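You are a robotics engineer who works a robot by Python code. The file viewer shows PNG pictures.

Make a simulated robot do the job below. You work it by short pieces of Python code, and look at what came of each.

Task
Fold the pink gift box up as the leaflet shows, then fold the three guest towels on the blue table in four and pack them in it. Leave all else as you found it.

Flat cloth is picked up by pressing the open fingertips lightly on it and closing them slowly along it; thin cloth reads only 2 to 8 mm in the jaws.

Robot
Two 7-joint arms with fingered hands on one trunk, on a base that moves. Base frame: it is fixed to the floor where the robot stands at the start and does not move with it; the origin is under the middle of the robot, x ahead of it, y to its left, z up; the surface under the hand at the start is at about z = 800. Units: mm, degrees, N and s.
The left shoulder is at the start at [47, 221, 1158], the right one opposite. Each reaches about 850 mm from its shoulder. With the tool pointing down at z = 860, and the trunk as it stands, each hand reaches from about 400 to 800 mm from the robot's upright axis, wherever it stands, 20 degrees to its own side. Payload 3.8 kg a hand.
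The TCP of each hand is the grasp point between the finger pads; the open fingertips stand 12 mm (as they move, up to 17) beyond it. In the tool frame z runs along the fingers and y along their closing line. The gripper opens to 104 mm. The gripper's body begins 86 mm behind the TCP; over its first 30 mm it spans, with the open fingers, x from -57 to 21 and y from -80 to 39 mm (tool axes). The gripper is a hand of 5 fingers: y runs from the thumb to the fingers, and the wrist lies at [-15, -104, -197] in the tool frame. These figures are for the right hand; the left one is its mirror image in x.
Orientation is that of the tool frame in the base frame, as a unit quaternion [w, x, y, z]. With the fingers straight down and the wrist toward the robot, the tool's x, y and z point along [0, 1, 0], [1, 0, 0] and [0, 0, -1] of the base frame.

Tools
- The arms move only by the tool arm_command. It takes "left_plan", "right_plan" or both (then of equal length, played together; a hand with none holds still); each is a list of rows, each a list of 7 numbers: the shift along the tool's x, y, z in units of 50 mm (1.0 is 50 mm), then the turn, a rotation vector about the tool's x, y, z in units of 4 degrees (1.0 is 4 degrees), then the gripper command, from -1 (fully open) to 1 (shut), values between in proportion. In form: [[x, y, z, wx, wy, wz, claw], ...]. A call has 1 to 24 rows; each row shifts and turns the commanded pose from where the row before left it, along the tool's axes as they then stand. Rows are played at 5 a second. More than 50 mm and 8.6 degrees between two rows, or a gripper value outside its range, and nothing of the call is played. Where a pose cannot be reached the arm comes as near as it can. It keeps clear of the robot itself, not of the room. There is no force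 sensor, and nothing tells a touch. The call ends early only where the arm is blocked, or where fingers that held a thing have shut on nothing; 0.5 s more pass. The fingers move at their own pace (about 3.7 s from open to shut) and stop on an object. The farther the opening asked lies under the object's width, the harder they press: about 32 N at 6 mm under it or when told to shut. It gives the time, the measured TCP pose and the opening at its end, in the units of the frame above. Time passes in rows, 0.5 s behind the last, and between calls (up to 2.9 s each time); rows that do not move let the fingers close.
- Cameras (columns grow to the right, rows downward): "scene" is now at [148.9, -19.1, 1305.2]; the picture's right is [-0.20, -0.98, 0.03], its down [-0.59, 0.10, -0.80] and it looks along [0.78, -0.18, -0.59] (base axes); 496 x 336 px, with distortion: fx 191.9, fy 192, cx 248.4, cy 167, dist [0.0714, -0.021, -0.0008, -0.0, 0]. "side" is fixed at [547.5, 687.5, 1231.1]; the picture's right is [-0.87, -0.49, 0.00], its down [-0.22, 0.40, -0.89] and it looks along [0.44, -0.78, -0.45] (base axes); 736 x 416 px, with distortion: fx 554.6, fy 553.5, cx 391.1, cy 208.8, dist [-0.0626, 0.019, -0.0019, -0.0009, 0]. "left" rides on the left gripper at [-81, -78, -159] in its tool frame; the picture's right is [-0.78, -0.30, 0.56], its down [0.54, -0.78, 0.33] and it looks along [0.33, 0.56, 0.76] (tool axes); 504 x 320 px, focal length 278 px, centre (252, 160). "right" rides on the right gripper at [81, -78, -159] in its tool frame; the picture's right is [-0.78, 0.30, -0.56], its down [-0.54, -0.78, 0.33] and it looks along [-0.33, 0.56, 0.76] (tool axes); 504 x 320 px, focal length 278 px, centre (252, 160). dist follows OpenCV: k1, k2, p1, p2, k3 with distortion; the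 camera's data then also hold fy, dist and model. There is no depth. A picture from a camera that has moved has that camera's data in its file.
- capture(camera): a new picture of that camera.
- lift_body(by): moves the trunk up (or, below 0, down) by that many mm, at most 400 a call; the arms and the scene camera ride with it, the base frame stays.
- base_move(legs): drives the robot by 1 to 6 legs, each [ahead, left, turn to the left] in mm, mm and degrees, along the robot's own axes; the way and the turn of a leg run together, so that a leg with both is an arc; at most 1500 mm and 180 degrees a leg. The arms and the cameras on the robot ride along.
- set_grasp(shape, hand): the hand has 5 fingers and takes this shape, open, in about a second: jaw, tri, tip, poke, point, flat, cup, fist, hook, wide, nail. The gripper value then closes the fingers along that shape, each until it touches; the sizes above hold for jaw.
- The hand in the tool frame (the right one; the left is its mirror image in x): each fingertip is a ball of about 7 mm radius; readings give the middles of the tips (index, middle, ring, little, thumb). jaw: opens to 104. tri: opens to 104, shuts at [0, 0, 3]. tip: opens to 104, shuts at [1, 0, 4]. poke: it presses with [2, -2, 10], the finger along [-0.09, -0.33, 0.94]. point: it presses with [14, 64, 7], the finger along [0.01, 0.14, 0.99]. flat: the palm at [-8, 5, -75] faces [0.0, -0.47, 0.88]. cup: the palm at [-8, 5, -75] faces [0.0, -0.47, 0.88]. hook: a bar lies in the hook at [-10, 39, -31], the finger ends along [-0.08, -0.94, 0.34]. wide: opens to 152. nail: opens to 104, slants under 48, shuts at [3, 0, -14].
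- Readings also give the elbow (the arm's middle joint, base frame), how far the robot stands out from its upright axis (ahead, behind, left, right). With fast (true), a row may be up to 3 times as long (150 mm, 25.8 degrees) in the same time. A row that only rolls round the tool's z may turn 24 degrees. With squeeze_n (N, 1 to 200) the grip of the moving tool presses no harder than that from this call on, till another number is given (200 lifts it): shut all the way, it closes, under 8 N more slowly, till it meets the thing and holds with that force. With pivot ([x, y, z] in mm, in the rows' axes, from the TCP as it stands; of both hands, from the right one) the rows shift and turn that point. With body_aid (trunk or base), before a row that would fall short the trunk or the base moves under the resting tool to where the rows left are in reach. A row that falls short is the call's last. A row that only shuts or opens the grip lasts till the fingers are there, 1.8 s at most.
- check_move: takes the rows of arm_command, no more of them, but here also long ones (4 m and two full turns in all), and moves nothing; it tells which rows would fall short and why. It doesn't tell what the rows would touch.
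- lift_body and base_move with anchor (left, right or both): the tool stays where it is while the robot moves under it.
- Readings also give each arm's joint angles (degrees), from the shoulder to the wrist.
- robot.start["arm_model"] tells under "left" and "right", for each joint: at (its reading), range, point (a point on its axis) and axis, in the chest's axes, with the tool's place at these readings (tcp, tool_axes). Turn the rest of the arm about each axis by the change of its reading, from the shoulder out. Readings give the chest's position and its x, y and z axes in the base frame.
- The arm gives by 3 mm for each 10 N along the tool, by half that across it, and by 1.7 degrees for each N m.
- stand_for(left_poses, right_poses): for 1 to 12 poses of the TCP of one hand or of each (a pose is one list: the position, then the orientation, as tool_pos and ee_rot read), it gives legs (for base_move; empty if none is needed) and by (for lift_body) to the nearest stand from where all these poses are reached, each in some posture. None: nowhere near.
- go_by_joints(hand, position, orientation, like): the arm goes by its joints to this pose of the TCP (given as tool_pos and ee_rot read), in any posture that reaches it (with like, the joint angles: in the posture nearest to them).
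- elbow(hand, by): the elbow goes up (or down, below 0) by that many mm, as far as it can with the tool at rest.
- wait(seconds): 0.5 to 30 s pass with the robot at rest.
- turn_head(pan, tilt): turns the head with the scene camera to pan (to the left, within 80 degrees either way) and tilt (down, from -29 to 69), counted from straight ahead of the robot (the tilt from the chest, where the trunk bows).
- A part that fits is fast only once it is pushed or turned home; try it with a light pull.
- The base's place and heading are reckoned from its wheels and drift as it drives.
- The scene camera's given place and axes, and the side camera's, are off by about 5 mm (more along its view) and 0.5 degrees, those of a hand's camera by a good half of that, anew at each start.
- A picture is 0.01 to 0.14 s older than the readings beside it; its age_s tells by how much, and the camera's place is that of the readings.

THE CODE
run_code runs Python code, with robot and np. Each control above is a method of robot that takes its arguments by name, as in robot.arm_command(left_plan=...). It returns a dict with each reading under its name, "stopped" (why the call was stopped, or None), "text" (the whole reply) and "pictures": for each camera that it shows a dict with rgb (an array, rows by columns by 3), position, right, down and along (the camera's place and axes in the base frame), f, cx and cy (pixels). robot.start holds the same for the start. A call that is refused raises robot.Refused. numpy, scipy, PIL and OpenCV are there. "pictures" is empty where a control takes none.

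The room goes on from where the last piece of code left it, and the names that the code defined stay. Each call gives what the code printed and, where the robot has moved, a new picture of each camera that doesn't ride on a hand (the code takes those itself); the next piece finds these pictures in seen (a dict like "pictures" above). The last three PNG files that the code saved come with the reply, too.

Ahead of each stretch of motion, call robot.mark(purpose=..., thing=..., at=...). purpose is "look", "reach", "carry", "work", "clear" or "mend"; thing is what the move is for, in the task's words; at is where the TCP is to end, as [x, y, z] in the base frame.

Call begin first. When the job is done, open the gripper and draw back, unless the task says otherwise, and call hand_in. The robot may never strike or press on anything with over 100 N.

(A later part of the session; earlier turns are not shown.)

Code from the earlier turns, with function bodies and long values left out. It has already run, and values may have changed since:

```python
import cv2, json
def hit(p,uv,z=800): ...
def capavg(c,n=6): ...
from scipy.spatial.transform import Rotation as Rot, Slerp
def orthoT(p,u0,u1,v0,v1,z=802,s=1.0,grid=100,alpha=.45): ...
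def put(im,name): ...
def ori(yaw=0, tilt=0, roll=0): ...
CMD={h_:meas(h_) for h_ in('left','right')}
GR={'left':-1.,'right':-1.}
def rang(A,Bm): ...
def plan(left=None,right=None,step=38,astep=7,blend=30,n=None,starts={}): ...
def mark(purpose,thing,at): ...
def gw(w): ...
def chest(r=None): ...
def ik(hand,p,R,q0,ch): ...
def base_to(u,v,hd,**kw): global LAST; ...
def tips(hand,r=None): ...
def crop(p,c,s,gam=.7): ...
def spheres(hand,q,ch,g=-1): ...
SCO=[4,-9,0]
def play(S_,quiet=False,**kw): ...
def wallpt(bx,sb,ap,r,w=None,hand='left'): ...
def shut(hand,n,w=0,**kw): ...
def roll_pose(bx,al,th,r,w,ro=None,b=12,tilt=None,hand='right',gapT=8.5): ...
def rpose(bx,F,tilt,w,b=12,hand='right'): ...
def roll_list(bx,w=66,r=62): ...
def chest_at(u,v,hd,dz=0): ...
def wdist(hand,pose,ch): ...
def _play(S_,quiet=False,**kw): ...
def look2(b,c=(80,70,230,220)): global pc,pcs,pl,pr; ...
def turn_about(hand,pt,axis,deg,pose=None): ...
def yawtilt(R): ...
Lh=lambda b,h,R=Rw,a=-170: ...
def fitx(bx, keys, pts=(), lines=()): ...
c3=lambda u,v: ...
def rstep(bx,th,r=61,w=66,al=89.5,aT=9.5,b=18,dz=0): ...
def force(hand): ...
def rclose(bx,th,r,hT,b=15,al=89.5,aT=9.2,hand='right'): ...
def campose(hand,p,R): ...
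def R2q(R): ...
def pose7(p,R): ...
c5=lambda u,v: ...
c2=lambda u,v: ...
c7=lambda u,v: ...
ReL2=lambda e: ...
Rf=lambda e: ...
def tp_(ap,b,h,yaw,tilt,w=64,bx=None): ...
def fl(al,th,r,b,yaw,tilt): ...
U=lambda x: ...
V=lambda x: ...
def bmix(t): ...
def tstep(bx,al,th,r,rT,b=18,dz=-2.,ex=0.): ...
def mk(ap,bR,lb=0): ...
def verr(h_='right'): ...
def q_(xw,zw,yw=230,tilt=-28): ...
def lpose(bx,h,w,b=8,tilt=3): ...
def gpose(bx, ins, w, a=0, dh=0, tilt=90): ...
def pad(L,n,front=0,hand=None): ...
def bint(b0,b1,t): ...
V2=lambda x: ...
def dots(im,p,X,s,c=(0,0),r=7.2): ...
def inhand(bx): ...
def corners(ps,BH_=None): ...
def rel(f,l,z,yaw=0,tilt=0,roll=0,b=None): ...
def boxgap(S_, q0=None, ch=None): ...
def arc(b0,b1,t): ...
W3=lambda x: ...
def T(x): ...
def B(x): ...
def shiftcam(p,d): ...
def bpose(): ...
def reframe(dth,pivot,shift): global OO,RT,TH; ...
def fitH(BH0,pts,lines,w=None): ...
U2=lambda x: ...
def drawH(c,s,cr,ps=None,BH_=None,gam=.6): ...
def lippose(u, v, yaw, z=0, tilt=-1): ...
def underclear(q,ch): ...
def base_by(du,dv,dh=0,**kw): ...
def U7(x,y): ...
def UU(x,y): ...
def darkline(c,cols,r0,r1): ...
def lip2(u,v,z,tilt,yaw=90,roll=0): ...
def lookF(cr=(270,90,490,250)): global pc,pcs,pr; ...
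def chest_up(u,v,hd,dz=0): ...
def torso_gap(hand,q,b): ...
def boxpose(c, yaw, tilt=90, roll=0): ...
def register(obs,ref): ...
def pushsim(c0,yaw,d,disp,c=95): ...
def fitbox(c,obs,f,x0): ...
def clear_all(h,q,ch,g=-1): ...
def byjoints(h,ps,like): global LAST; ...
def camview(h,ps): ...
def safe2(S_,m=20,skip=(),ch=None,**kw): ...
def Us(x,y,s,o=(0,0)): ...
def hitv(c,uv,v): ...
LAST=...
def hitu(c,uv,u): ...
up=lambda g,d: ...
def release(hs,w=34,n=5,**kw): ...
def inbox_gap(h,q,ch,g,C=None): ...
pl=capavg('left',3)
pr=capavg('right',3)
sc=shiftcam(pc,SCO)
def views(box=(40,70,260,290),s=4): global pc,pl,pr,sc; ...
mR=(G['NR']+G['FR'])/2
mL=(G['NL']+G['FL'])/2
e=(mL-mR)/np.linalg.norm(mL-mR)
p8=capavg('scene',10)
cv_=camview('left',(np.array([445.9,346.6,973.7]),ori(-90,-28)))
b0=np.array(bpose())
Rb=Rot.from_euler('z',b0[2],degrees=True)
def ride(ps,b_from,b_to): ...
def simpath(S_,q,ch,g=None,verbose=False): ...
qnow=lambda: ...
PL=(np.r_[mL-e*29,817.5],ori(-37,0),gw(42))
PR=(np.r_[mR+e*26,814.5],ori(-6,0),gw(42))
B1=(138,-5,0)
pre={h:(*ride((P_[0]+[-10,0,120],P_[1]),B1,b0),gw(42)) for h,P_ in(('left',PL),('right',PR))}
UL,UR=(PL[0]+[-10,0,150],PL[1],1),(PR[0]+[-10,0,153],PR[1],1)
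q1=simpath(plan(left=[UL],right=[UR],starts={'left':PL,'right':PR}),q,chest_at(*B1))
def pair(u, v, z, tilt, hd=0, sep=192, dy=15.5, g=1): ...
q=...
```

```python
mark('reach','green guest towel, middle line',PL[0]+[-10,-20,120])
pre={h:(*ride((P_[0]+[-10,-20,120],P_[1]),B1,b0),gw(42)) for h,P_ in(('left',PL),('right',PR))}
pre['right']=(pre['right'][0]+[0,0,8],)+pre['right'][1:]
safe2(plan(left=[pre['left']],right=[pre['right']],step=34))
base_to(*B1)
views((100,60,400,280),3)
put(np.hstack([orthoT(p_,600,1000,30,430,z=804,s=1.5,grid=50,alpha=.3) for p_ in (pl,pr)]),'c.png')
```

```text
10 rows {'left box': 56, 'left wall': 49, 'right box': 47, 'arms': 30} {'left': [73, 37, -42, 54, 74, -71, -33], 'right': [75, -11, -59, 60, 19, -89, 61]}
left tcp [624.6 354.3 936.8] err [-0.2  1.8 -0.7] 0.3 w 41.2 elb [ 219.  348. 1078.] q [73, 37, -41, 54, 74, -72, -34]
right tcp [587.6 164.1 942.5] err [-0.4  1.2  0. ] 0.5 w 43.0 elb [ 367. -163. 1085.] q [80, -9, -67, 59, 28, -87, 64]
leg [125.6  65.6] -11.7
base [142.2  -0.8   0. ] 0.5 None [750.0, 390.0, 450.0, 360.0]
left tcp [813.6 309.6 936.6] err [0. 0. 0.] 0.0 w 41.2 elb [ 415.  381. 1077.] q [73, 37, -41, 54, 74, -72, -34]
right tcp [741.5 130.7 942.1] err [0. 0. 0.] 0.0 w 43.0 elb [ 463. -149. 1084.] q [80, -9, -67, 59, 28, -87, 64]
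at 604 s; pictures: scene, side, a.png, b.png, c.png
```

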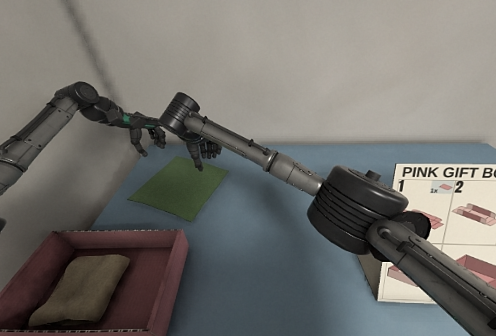

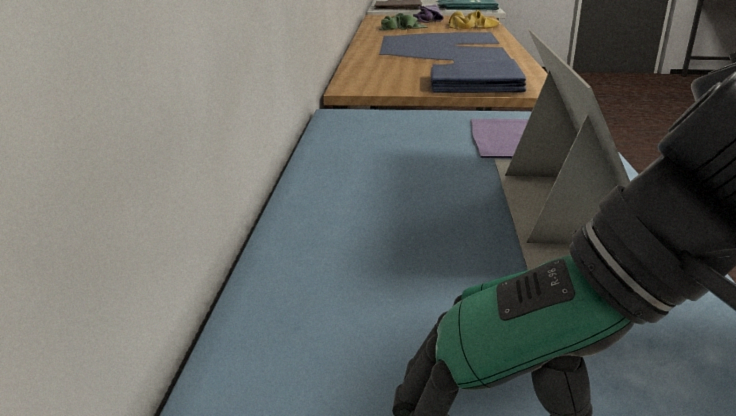

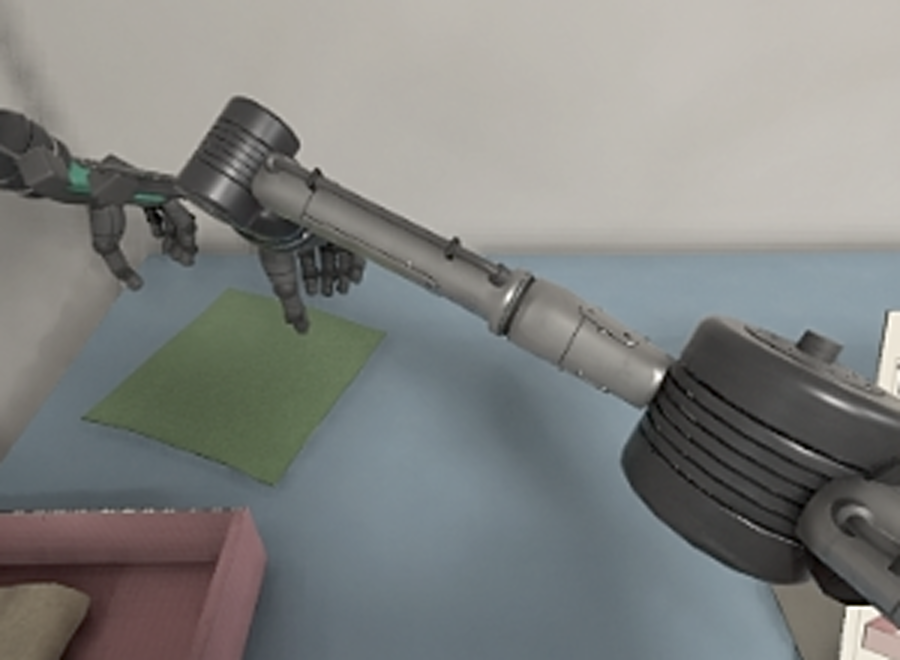

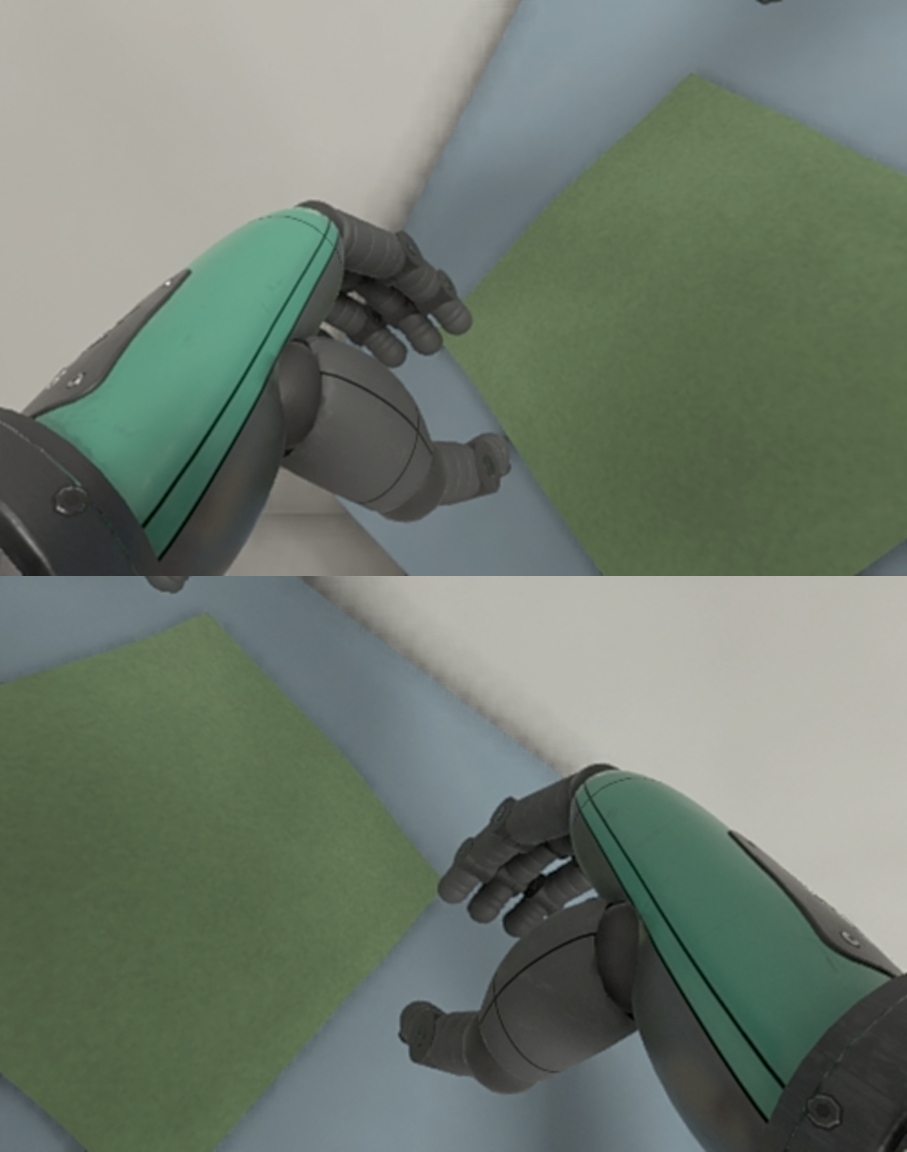

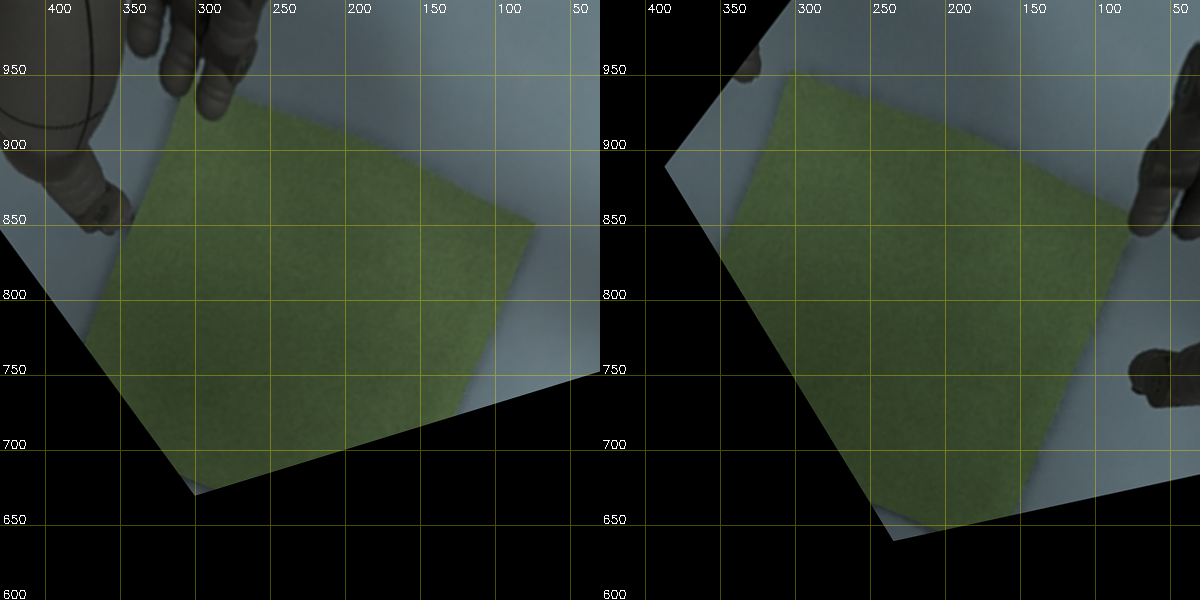

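```python
oo=[orthoT(p_,600,1000,30,430,z=z_,s=1.5,grid=0) for p_,z_ in ((pl,807),(pr,804.5),(sc,804))]
def gmask(im):
    f=im.astype(float); return (f[...,1]-f[...,2]>14)&(f[...,1]>f[...,0]+4)
n_=np.array([e[1],-e[0]]); c_=(mL+mR)/2
for nm,im in zip(('left','right','scene'),oo):
    m=gmask(cv2.GaussianBlur(im,(3,3),0)); r,c=np.nonzero(m); X=np.c_[1000-r/1.5,430-c/1.5]-c_; a=X@n_; b=X@e
    out=[]
    for bb in (-100,-50,0,50,100):
        k=abs(b-bb)<3
        if k.any(): out.append((bb,round(np.percentile(a[k],.3)),round(np.percentile(a[k],99.7))))
    out2=[]
    for aa in (-60,0,40):
        k=abs(a-aa)<3
        if k.any(): out2.append((aa,round(np.percentile(b[k],.3)),round(np.percentile(b[k],99.7))))
    print(nm,'along',out,'across',out2)
put(np.hstack(oo[1:]),'a.png')
```

```text
left along [(-100, -42, 114), (-50, -83, 117), (0, -125, 120), (50, -118, 117), (100, -88, 95)] across [(-60, -79, 122), (0, -120, 123), (40, -122, 122)]
right along [(-100, -110, 120), (-50, -122, 124), (0, -101, 127), (50, -65, 124), (100, -29, 122)] across [(-60, -121, 58), (0, -121, 123), (40, -123, 123)]
scene along [(-100, -126, 116), (-50, -124, 119), (0, -125, 80), (50, -126, 118), (100, -132, 114)] across [(-60, -122, 117), (0, -121, 119), (40, -122, 121)]
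at 604 s; pictures: a.png
```

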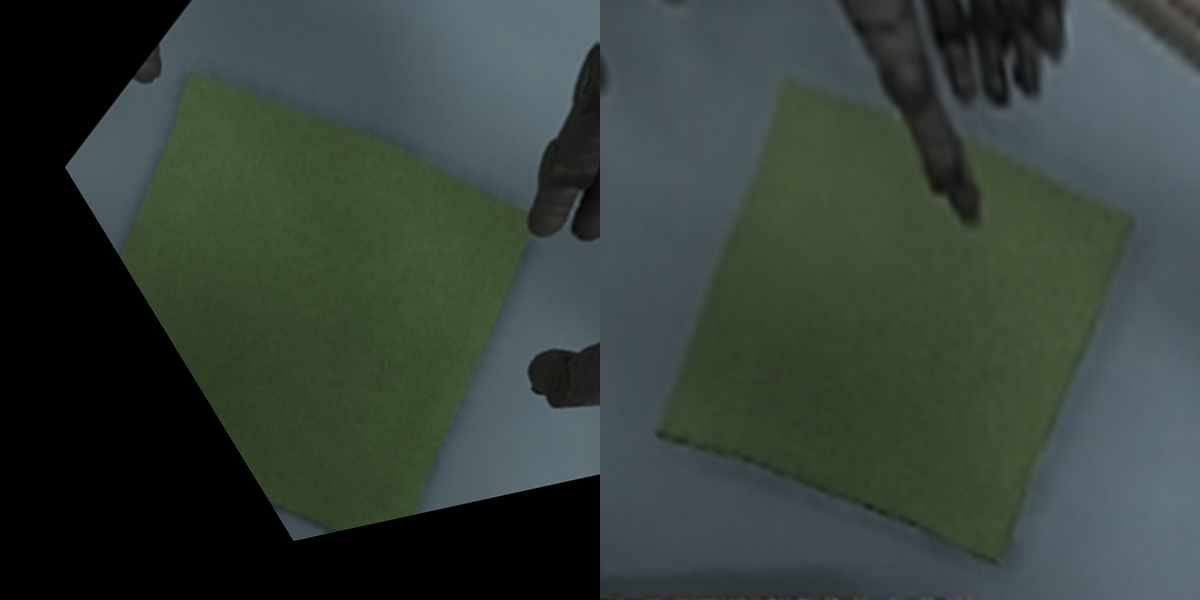

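```python
PL=(np.r_[c_+e*96-n_*6,817.3],ori(-37,0),gw(42)); PR=(np.r_[c_-e*96-n_*1.5,814.3],ori(-6,0),gw(42))
mark('reach','green guest towel, middle line',PL[0])
t0={h:np.array(LAST[h+'_fingertips']) for h in('left','right')}
S=plan(left=[up(PL,30),up(PL,8)],right=[up(PR,30),up(PR,8)],step=26,blend=15)
S['left']+=[up(PL,3),PL]; S['right']+=[up(PR,3),PR]
safe2(S)
for h in t0: print(h,(np.array(LAST[h+'_fingertips'])-t0[h]).round(1).tolist(),tips(h)[:,2])
views((100,60,400,280),3)
```

```text
8 rows {'arms': 29} {'left': [69, 29, -41, 34, 76, -61, -50], 'right': [72, -16, -73, 40, 23, -69, 68]}
left tcp [823.  322.6 819.6] err [-0.1  0.2  2.3] 0.2 w 41.3 elb [ 426.  346. 1053.] q [69, 29, -41, 34, 76, -61, -50]
right tcp [753.2 143.7 815.5] err [-0.2  0.2  1.2] 0.2 w 42.9 elb [ 447. -115. 1071.] q [78, -15, -86, 40, 36, -67, 73]
left [[0.0, 0.0, 0.0], [0.0, 0.0, 0.0], [0.0, 0.0, 0.0], [0.0, 0.0, 0.0], [0.0, 0.0, 0.0]] [815.9 815.8 818.9 831.5 816.4]
right [[0.0, 0.0, 0.0], [0.0, 0.0, 0.0], [0.0, 0.0, 0.0], [0.0, 0.0, 0.0], [0.0, 0.0, 0.0]] [811.7 811.7 814.4 827.9 812.3]
at 606 s; pictures: scene, side, a.png, b.png
```

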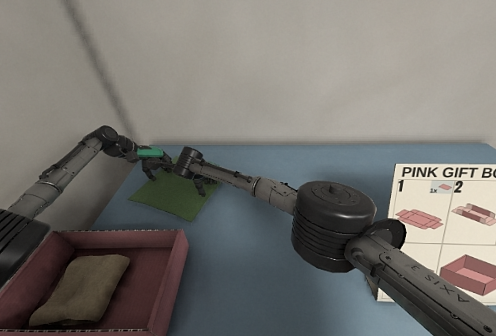

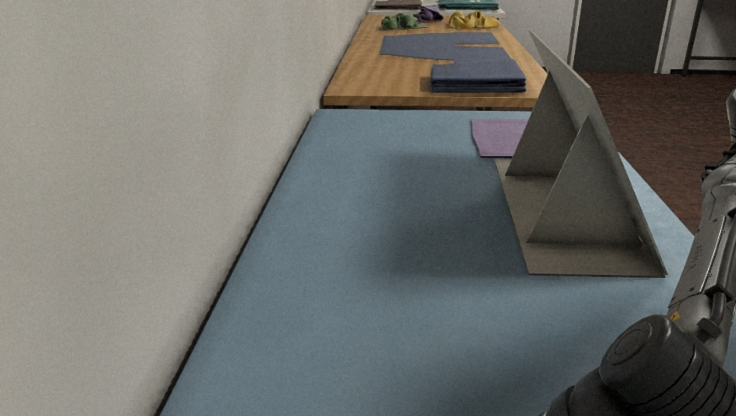

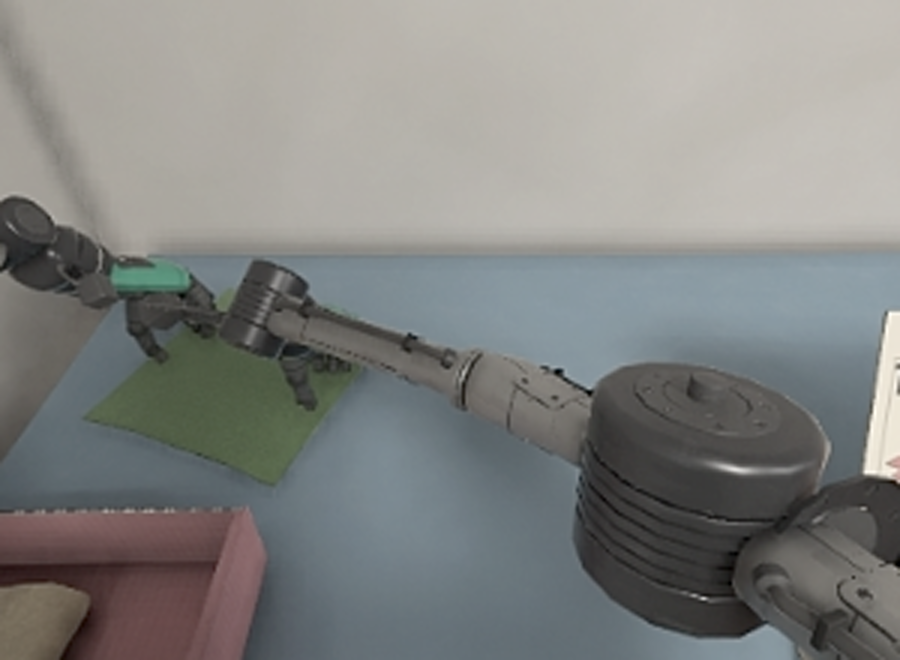

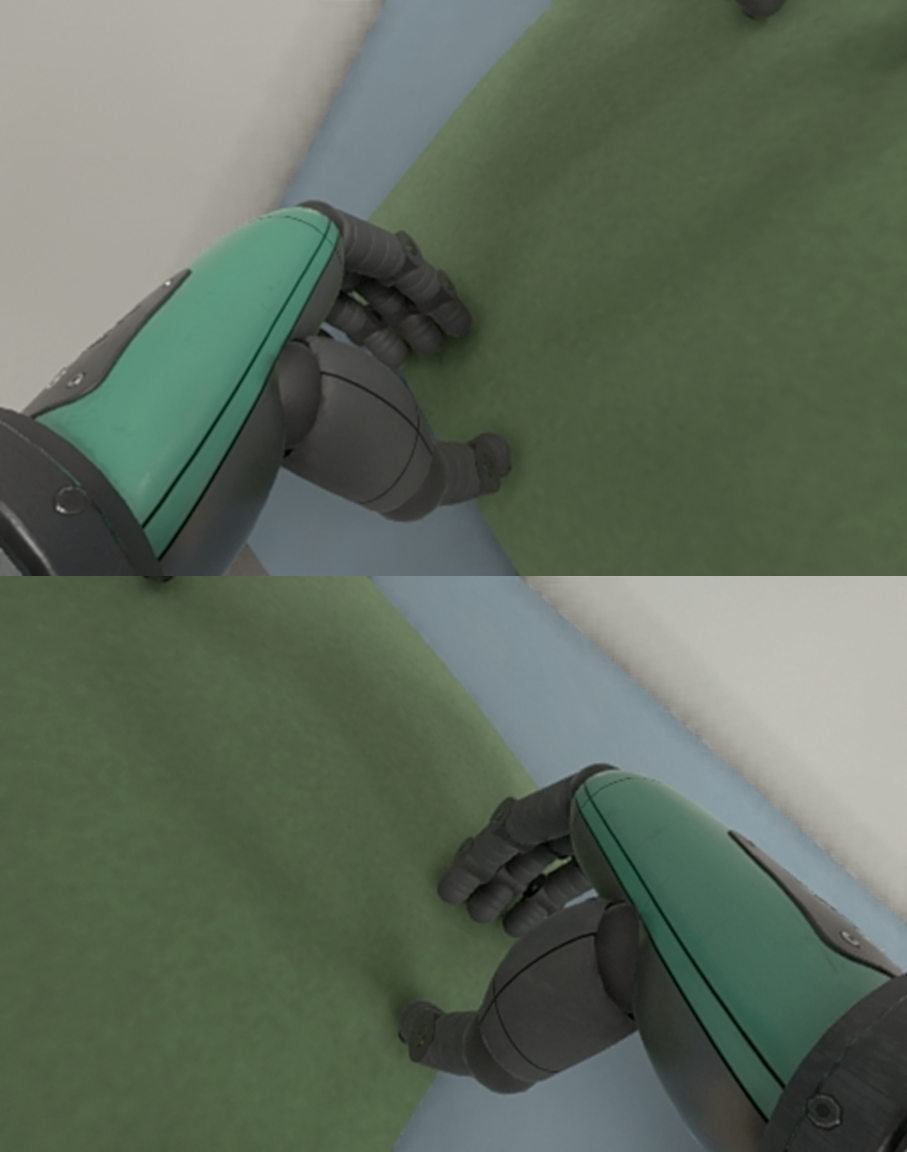

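```python
mark('work','green guest towel, pinch the middle line',PL[0])
play({'left':[(PL[0]+[0,0,.5],PL[1],1)]*2,'right':[(PR[0],PR[1],1)]*2},squeeze_n=10)
def hold(h): t=np.array(LAST[h+'_fingertips']); return round(np.linalg.norm(t[0]-t[4]),1),t.round().tolist()
print(hold('left'),hold('right'))
views((100,60,400,280),3)
```

```text
left tcp [823.1 322.1 820. ] err [-0.  -0.3  2.2] 0.2 w 0.0 elb [ 426.  346. 1052.] q [69, 29, -40, 35, 76, -61, -50]
right tcp [753.  144.1 816.3] err [-0.4  0.6  2. ] 0.1 w 0.0 elb [ 447. -115. 1071.] q [78, -15, -86, 40, 36, -67, 73]
(np.float64(17.1), [[-7.0, 6.0, 4.0], [12.0, 6.0, 3.0], [26.0, 0.0, 0.0], [42.0, 2.0, -12.0], [-0.0, -10.0, 4.0]]) (np.float64(18.1), [[7.0, 4.0, 3.0], [-12.0, 4.0, 5.0], [-29.0, -1.0, -0.0], [-44.0, 0.0, -13.0], [1.0, -13.0, 3.0]])
at 609 s; pictures: scene, side, a.png, b.png
```

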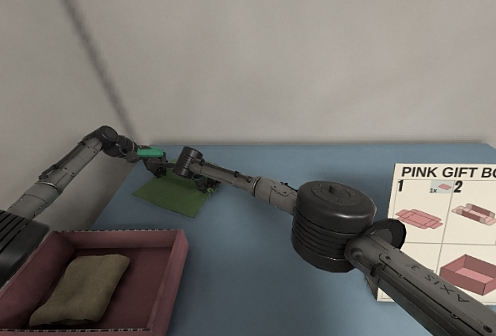

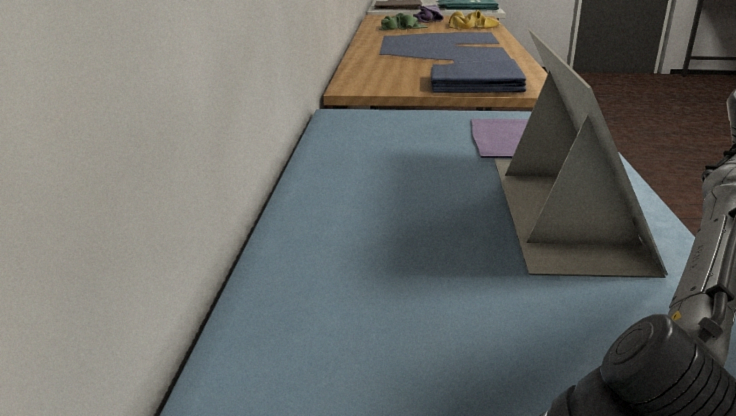

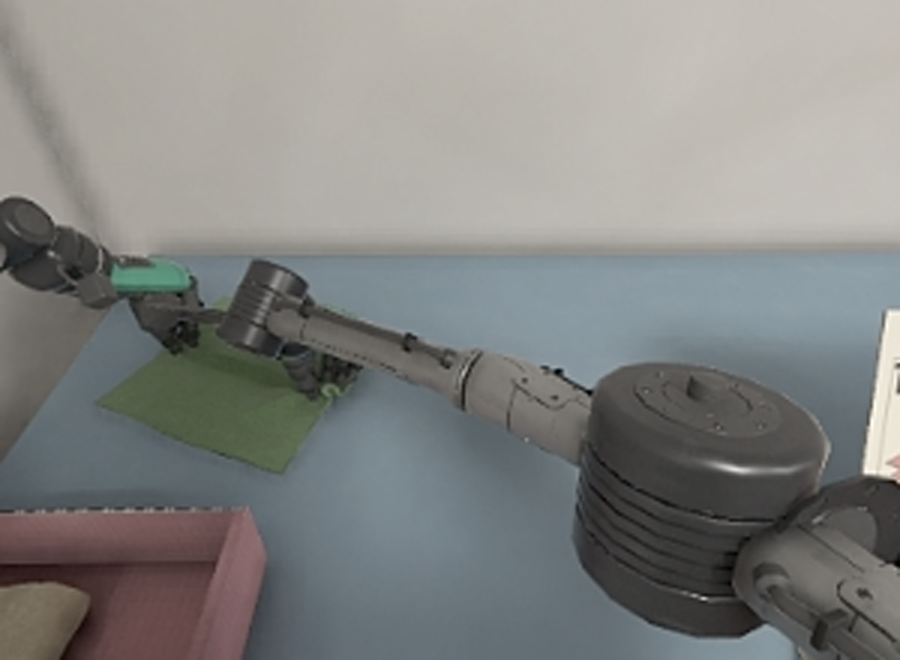

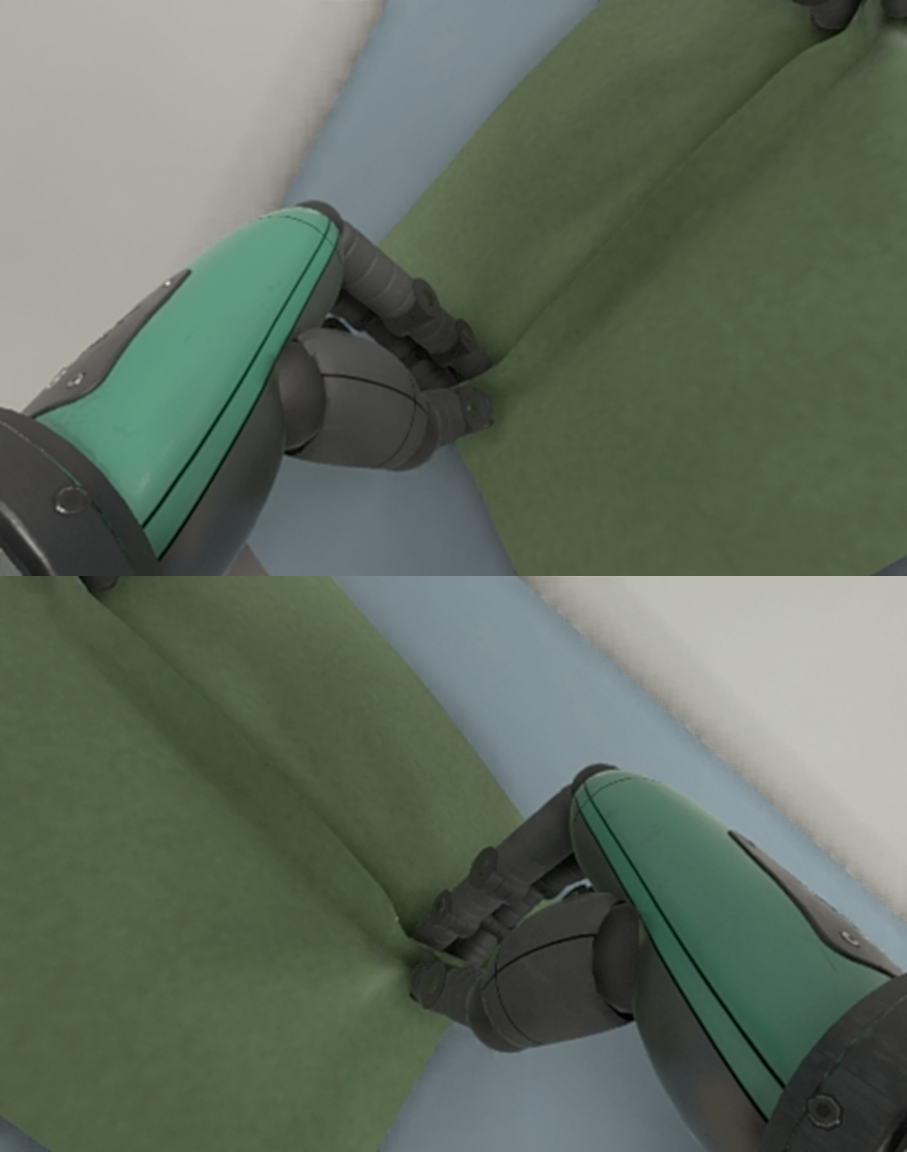

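```python
E=np.r_[e,0]
UL=(PL[0]-E*2+[-12,-12,146],PL[1],1); UR=(PR[0]+E*2+[-12,-12,146],PR[1],1)
mark('work','green guest towel, first fold',UL[0])
safe2(plan(left=[(PL[0]-E*2+[0,0,30],PL[1],1),UL],right=[(PR[0]+E*2+[0,0,30],PR[1],1),UR],step=22,blend=15))
print(hold('left'),hold('right'))
views((100,60,400,280),3)
```

```text
8 rows {'arms': 25} {'left': [75, 37, -41, 55, 74, -75, -33], 'right': [90, -7, -79, 58, 42, -84, 71]}
left tcp [811.  308.9 963.1] err [ 0.6  0.3 -0.2] 0.2 w 0.0 elb [ 416.  382. 1084.] q [74, 37, -40, 56, 73, -75, -32]
right tcp [742.6 133.9 960.1] err [ 0.4  0.6 -0.2] 0.2 w 0.0 elb [ 474. -157. 1147.] q [94, -7, -86, 59, 50, -81, 74]
(np.float64(17.1), [[-7.0, 6.0, 4.0], [12.0, 6.0, 5.0], [26.0, 0.0, 0.0], [42.0, 2.0, -12.0], [-0.0, -10.0, 4.0]]) (np.float64(18.1), [[7.0, 4.0, 3.0], [-12.0, 4.0, 5.0], [-29.0, -1.0, -0.0], [-44.0, 0.0, -13.0], [1.0, -13.0, 3.0]])
at 611 s; pictures: scene, side, a.png, b.png
```

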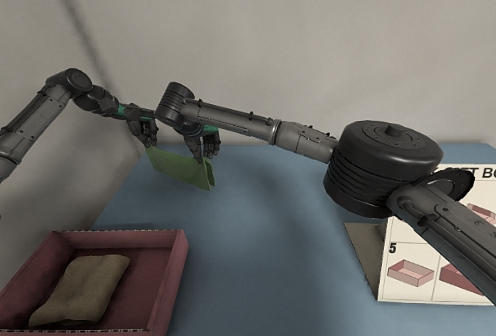

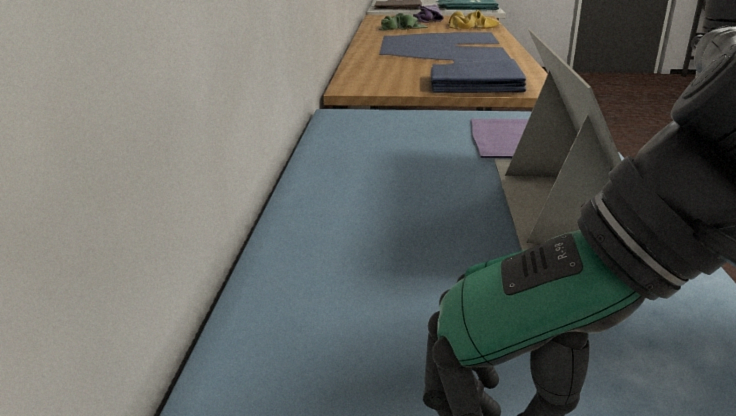

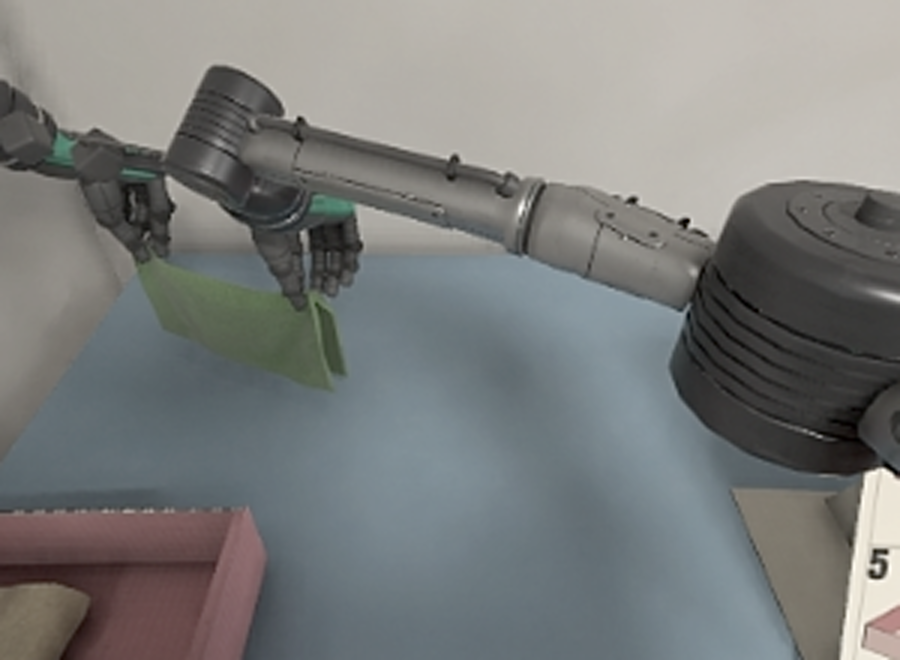

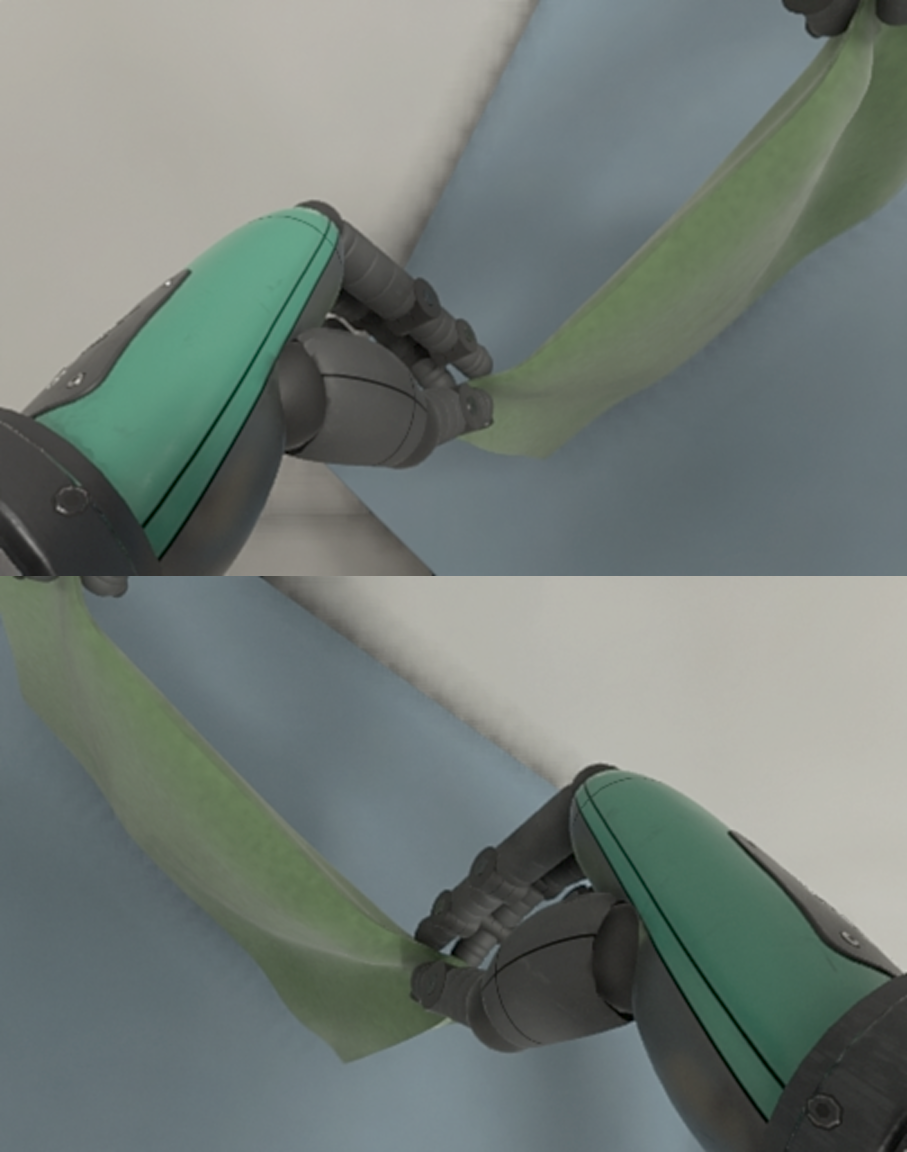

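```python
b1=np.array(bpose()); ul,ur=CMD['left'],CMD['right']; print(np.linalg.norm(ul[0]-ur[0]))
for B2 in [(20,-90,5),(0,-90,5),(10,-100,8),(20,-80,10)]:
    print('B2',B2); ch=chest_at(*B2)
    st={'left':(*ride(ul,b1,B2),1),'right':(*ride(ur,b1,B2),1)}; print(st['left'][0].round(),st['right'][0].round())
    W=[pair(715,-25,945,15,sep=188),pair(700,-25,905,25,sep=188),pair(640,-25,885,30,sep=188),pair(575,-25,833,35,sep=188)]
    q=simpath(plan(left=[w[0] for w in W],right=[w[1] for w in W],starts=st),qnow(),ch)
    st={'left':W[-1][0],'right':W[-1][1]}
    q=simpath(plan(right=[([540,-125,890],ori(15,30)),([560,-170,990],ori(20,8))],left=[([540,75,900],ori(-25,25)),([590,0,900],ori(-80,0)),([610,-25,820],ori(-89,0))],starts=st),q,ch)
    st={'left':(np.array([610,-25,820.]),ori(-89,0),1)}
    q=simpath(plan(left=[([600,-25,980],ori(-89,0)),([520,140,1020],ori(-88,-10)),([448,330,1000],ori(-90,-30)),([448,395,940],ori(-90,-38)),([448,240,880],ori(-90,-40))],starts=st),q,ch)
```

```text
188.0777764649508
B2 (20, -90, 5)
[662. 271. 963.] [608.  91. 960.]
{'left box': 29, 'arms': 13} {'left': [25, 40, -44, 111, -11, -38, 47], 'right': [70, 42, -99, 111, -16, -67, 91]}
{'left box': 34, 'right stand': 59, 'arms': 42} {'left': [75, 11, -68, 43, 98, -71, -72], 'right': [96, 57, -87, 119, 55, -63, 55]}
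{'left box': -8, 'left wall': 44, 'right stand': 59} {'left': [77, 58, -75, 105, 77, -92, -50], 'right': [96, 57, -87, 119, 55, -63, 55]}
B2 (0, -90, 5)
[642. 271. 963.] [588.  91. 960.]
{'left box': 29, 'arms': 12} {'left': [28, 38, -44, 106, -9, -37, 45], 'right': [70, 41, -97, 108, -15, -64, 91]}
{'left box': 34, 'right stand': 59, 'arms': 42} {'left': [79, 3, -68, 26, 100, -73, -81], 'right': [96, 55, -86, 115, 56, -62, 53]}
{'left box': -8, 'left wall': 52, 'right stand': 59} {'left': [79, 55, -76, 100, 77, -92, -52], 'right': [96, 55, -86, 115, 56, -62, 53]}
B2 (10, -100, 8)
[632. 294. 963.] [587. 112. 960.]
{'left box': 29, 'arms': 16} {'left': [29, 36, -44, 106, -7, -36, 42], 'right': [70, 44, -99, 111, -16, -68, 92]}
{'left box': 34, 'right stand': 59, 'arms': 42} {'left': [79, 0, -69, 25, 100, -74, -82], 'right': [96, 59, -86, 119, 55, -64, 56]}
{'left box': -8, 'left wall': 61, 'right stand': 59} {'left': [80, 53, -77, 99, 77, -92, -54], 'right': [96, 59, -86, 119, 55, -64, 56]}
B2 (20, -80, 10)
[628. 336. 963.] [589. 152. 960.]
{'left box': 29, 'arms': 19} {'left': [31, 34, -49, 106, -10, -38, 44], 'right': [69, 50, -99, 116, -18, -68, 94]}
{'left box': 34, 'right stand': 59, 'arms': 42} {'left': [79, -3, -70, 25, 100, -73, -80], 'right': [95, 67, -85, 124, 55, -63, 55]}
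{'left box': -8, 'left wall': 41, 'right stand': 59} {'left': [81, 49, -79, 100, 77, -92, -51], 'right': [95, 67, -85, 124, 55, -63, 55]}
at 611 s; pictures: none, as the robot has not moved
```

```python
mark('carry','green guest towel to the free part of the table',[662,271,963])
base_to(20,-92,5)
print(hold('left'),hold('right'))
ul,ur=CMD['left'],CMD['right']; cm=(ul[0]+ur[0])/2; d=ul[0]-ur[0]; hd0=np.degrees(np.arctan2(-d[0],d[1])); print(cm,hd0)
W=[pair(cm[0]+35,cm[1]-70,960,4,hd0*.66,188,16.5),pair(715,20,952,12,hd0*.2,188,17),pair(738,-22,935,18,0,188,17),pair(730,-25,907,24,0,188,17),pair(690,-25,897,28,0,188,17),pair(655,-25,880,30,0,188,17),pair(612,-25,846,33,0,188,17),pair(575,-25,832,34,0,188,17)]
S=plan(left=[w[0] for w in W],right=[w[1] for w in W],step=22,astep=5,blend=20,n=24)
print([round(np.linalg.norm(a[0]-b[0])) for a,b in zip(S['left'],S['right'])])
safe2(S,dry=True)
views((100,60,400,280),3)
```

```text
leg [-126.4  -85.3] 4.5
base [ 22.4 -92.    0. ] 4.6 None [730.0, 390.0, 450.0, 320.0]
left tcp [666.7 267.6 962.1] err [0. 0. 0.] 0.0 w 0.0 elb [ 267.  312. 1084.] q [74, 37, -40, 56, 73, -75, -33]
right tcp [612.   87.3 959.5] err [0. 0. 0.] 0.0 w 0.0 elb [ 366. -223. 1146.] q [94, -6, -86, 59, 50, -81, 74]
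(np.float64(17.1), [[-7.0, 6.0, 4.0], [12.0, 6.0, 5.0], [26.0, 0.0, 0.0], [42.0, 2.0, -12.0], [-0.0, -10.0, 4.0]]) (np.float64(18.1), [[7.0, 4.0, 3.0], [-12.0, 4.0, 5.0], [-29.0, -1.0, -0.0], [-44.0, 0.0, -13.0], [1.0, -13.0, 3.0]])
[639.33301154 177.43537513 960.8       ] -16.86470298803669
[188, 186, 185, 184, 182, 181, 180, 179, 178, 177, 177, 177, 184, 188, 188, 188, 188, 188, 188, 188, 188, 188, 188, 188]
24 rows {'left box': 29, 'arms': 18} {'left': [24, 40, -41, 111, -8, -38, 42], 'right': [68, 42, -96, 112, -15, -65, 88]}
at 614 s; pictures: scene, side, a.png, b.png
```

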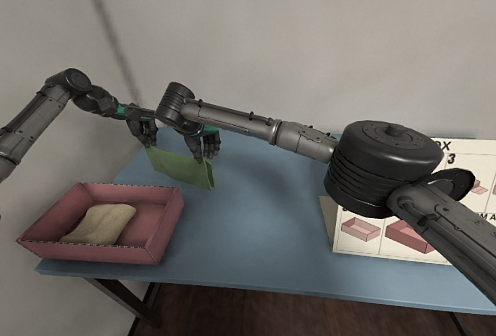

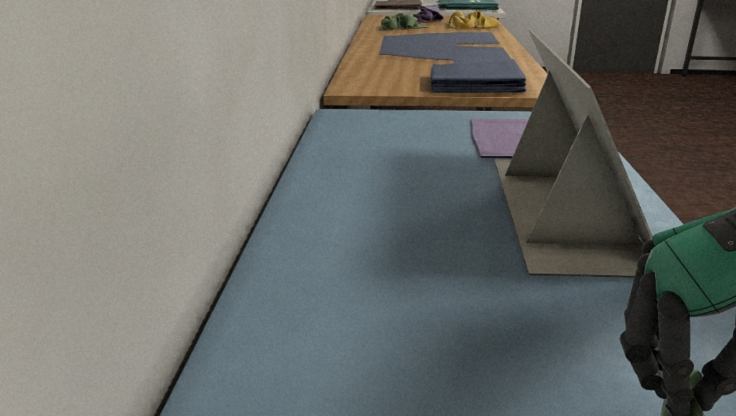

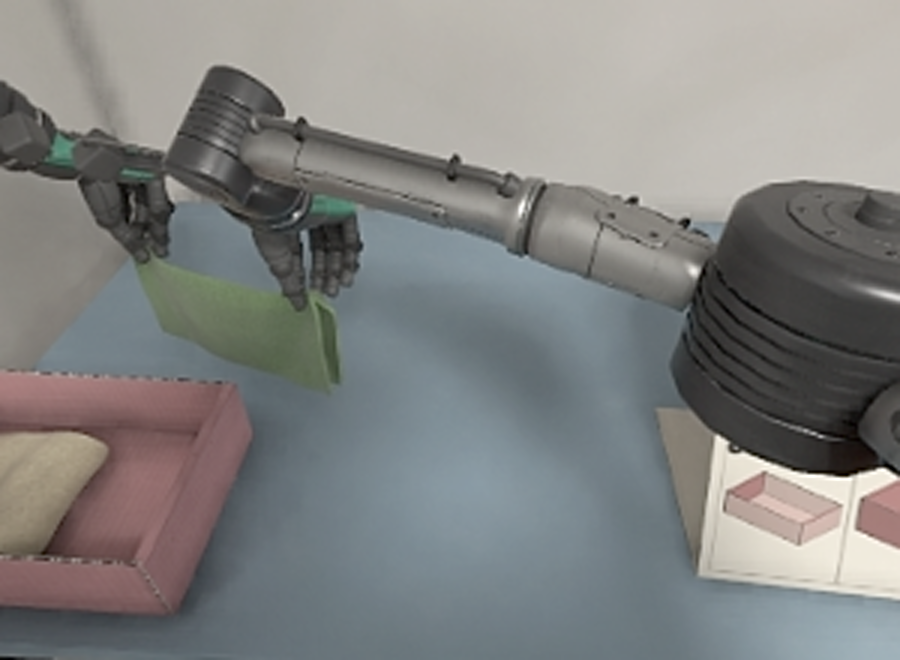

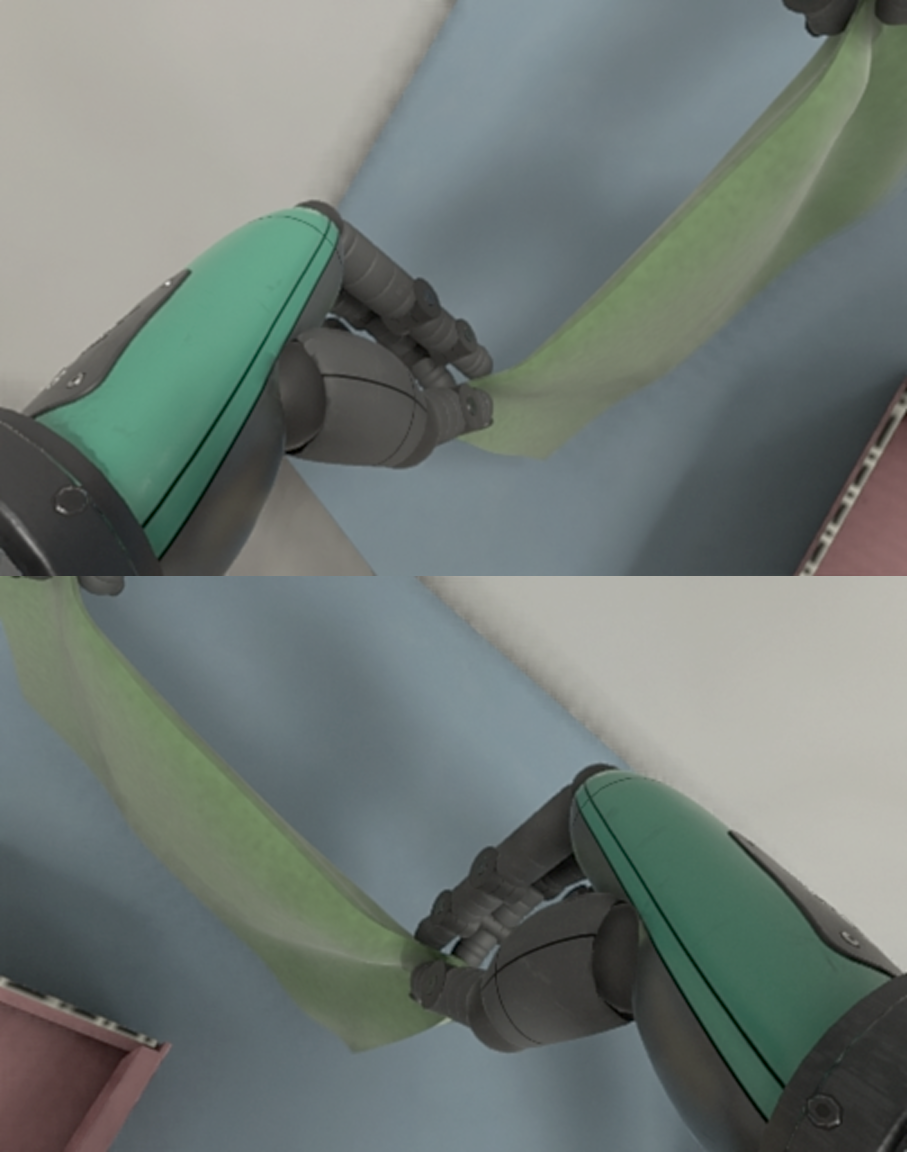

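```python
def pairpath(Wp,step=24,astep=5,smooth=14):
    # Wp rows: u,v,z,tilt,hd,sep,dy ; first row = present
    Wp=np.array(Wp,float); d=np.diff(Wp,axis=0); c=np.maximum(np.linalg.norm(d[:,:3],axis=1)/step,np.maximum(abs(d[:,3]),abs(d[:,4]))/astep); s=np.r_[0,np.cumsum(c)]
    n=int(np.ceil(s[-1]+1)); t=np.linspace(0,1,n+1)[1:]; a=min(.3,1.2/n)
    f=np.where(t<a,t*t/(2*a),np.where(t>1-a,1-a-(1-t)**2/(2*a),t-a/2))/(1-a); ss=f*s[-1]; hw=np.minimum(smooth/step,np.minimum(ss,s[-1]-ss))
    Q=np.array([[np.interp(x+np.linspace(-w,w,7),s,Wp[:,k]).mean() for k in range(7)] for x,w in zip(ss,hw)])
    Pp=[pair(*r) for r in Q]; return {'left':[p[0] for p in Pp],'right':[p[1] for p in Pp]}
p00=pair(*cm,0,hd0,188,15.5); print((p00[0][0]-ul[0]).round(1),rang(p00[0][1],ul[1]),(p00[1][0]-ur[0]).round(1),rang(p00[1][1],ur[1]))
Wp=[[*cm,0,hd0,188,15.5],[680,90,960,6,hd0*.55,188,16.5],[735,-20,945,17,0,188,17],[733,-25,907,24,0,188,17],[690,-25,897,28,0,188,17],[655,-25,880,30,0,188,17],[612,-25,846,33,0,188,17],[575,-25,833,34,0,188,17]]
S=pairpath(Wp); safe2(S,dry=True)
mark('work','green guest towel, lay the first fold',S['left'][-1][0])
play(S); print(hold('left'),hold('right'))
views((120,110,420,300),3)
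put(np.hstack([orthoT(p_,500,760,-180,130,z=810,s=1.6,grid=50,alpha=.3) for p_ in (pl,pr,sc)]),'c.png')
```

```text
[-0.1 -0.2  0.2] 0.4557111420673489 [ 0.1  0.2 -0.2] 0.34514158481599355
20 rows {'left box': 29, 'arms': 26} {'left': [24, 40, -41, 112, -7, -38, 42], 'right': [68, 42, -96, 112, -15, -66, 88]}
left tcp [574.9  68.6 835.2] err [-0.1 -0.4  0.7] 0.2 w 0.0 elb [120. 309. 937.] q [23, 40, -40, 112, -7, -38, 42]
right tcp [ 574.7 -119.2  831.9] err [-0.3 -0.2  0.4] 0.3 w 0.0 elb [ 302. -468. 1039.] q [67, 43, -95, 112, -15, -65, 87]
(np.float64(18.1), [[-7.0, 7.0, 5.0], [11.0, 7.0, 5.0], [26.0, 0.0, 0.0], [42.0, 2.0, -12.0], [1.0, -8.0, 4.0]]) (np.float64(18.6), [[8.0, 6.0, 5.0], [-10.0, 6.0, 6.0], [-29.0, -1.0, -0.0], [-44.0, 0.0, -13.0], [2.0, -12.0, 3.0]])
at 618 s; pictures: scene, side, a.png, b.png, c.png
```

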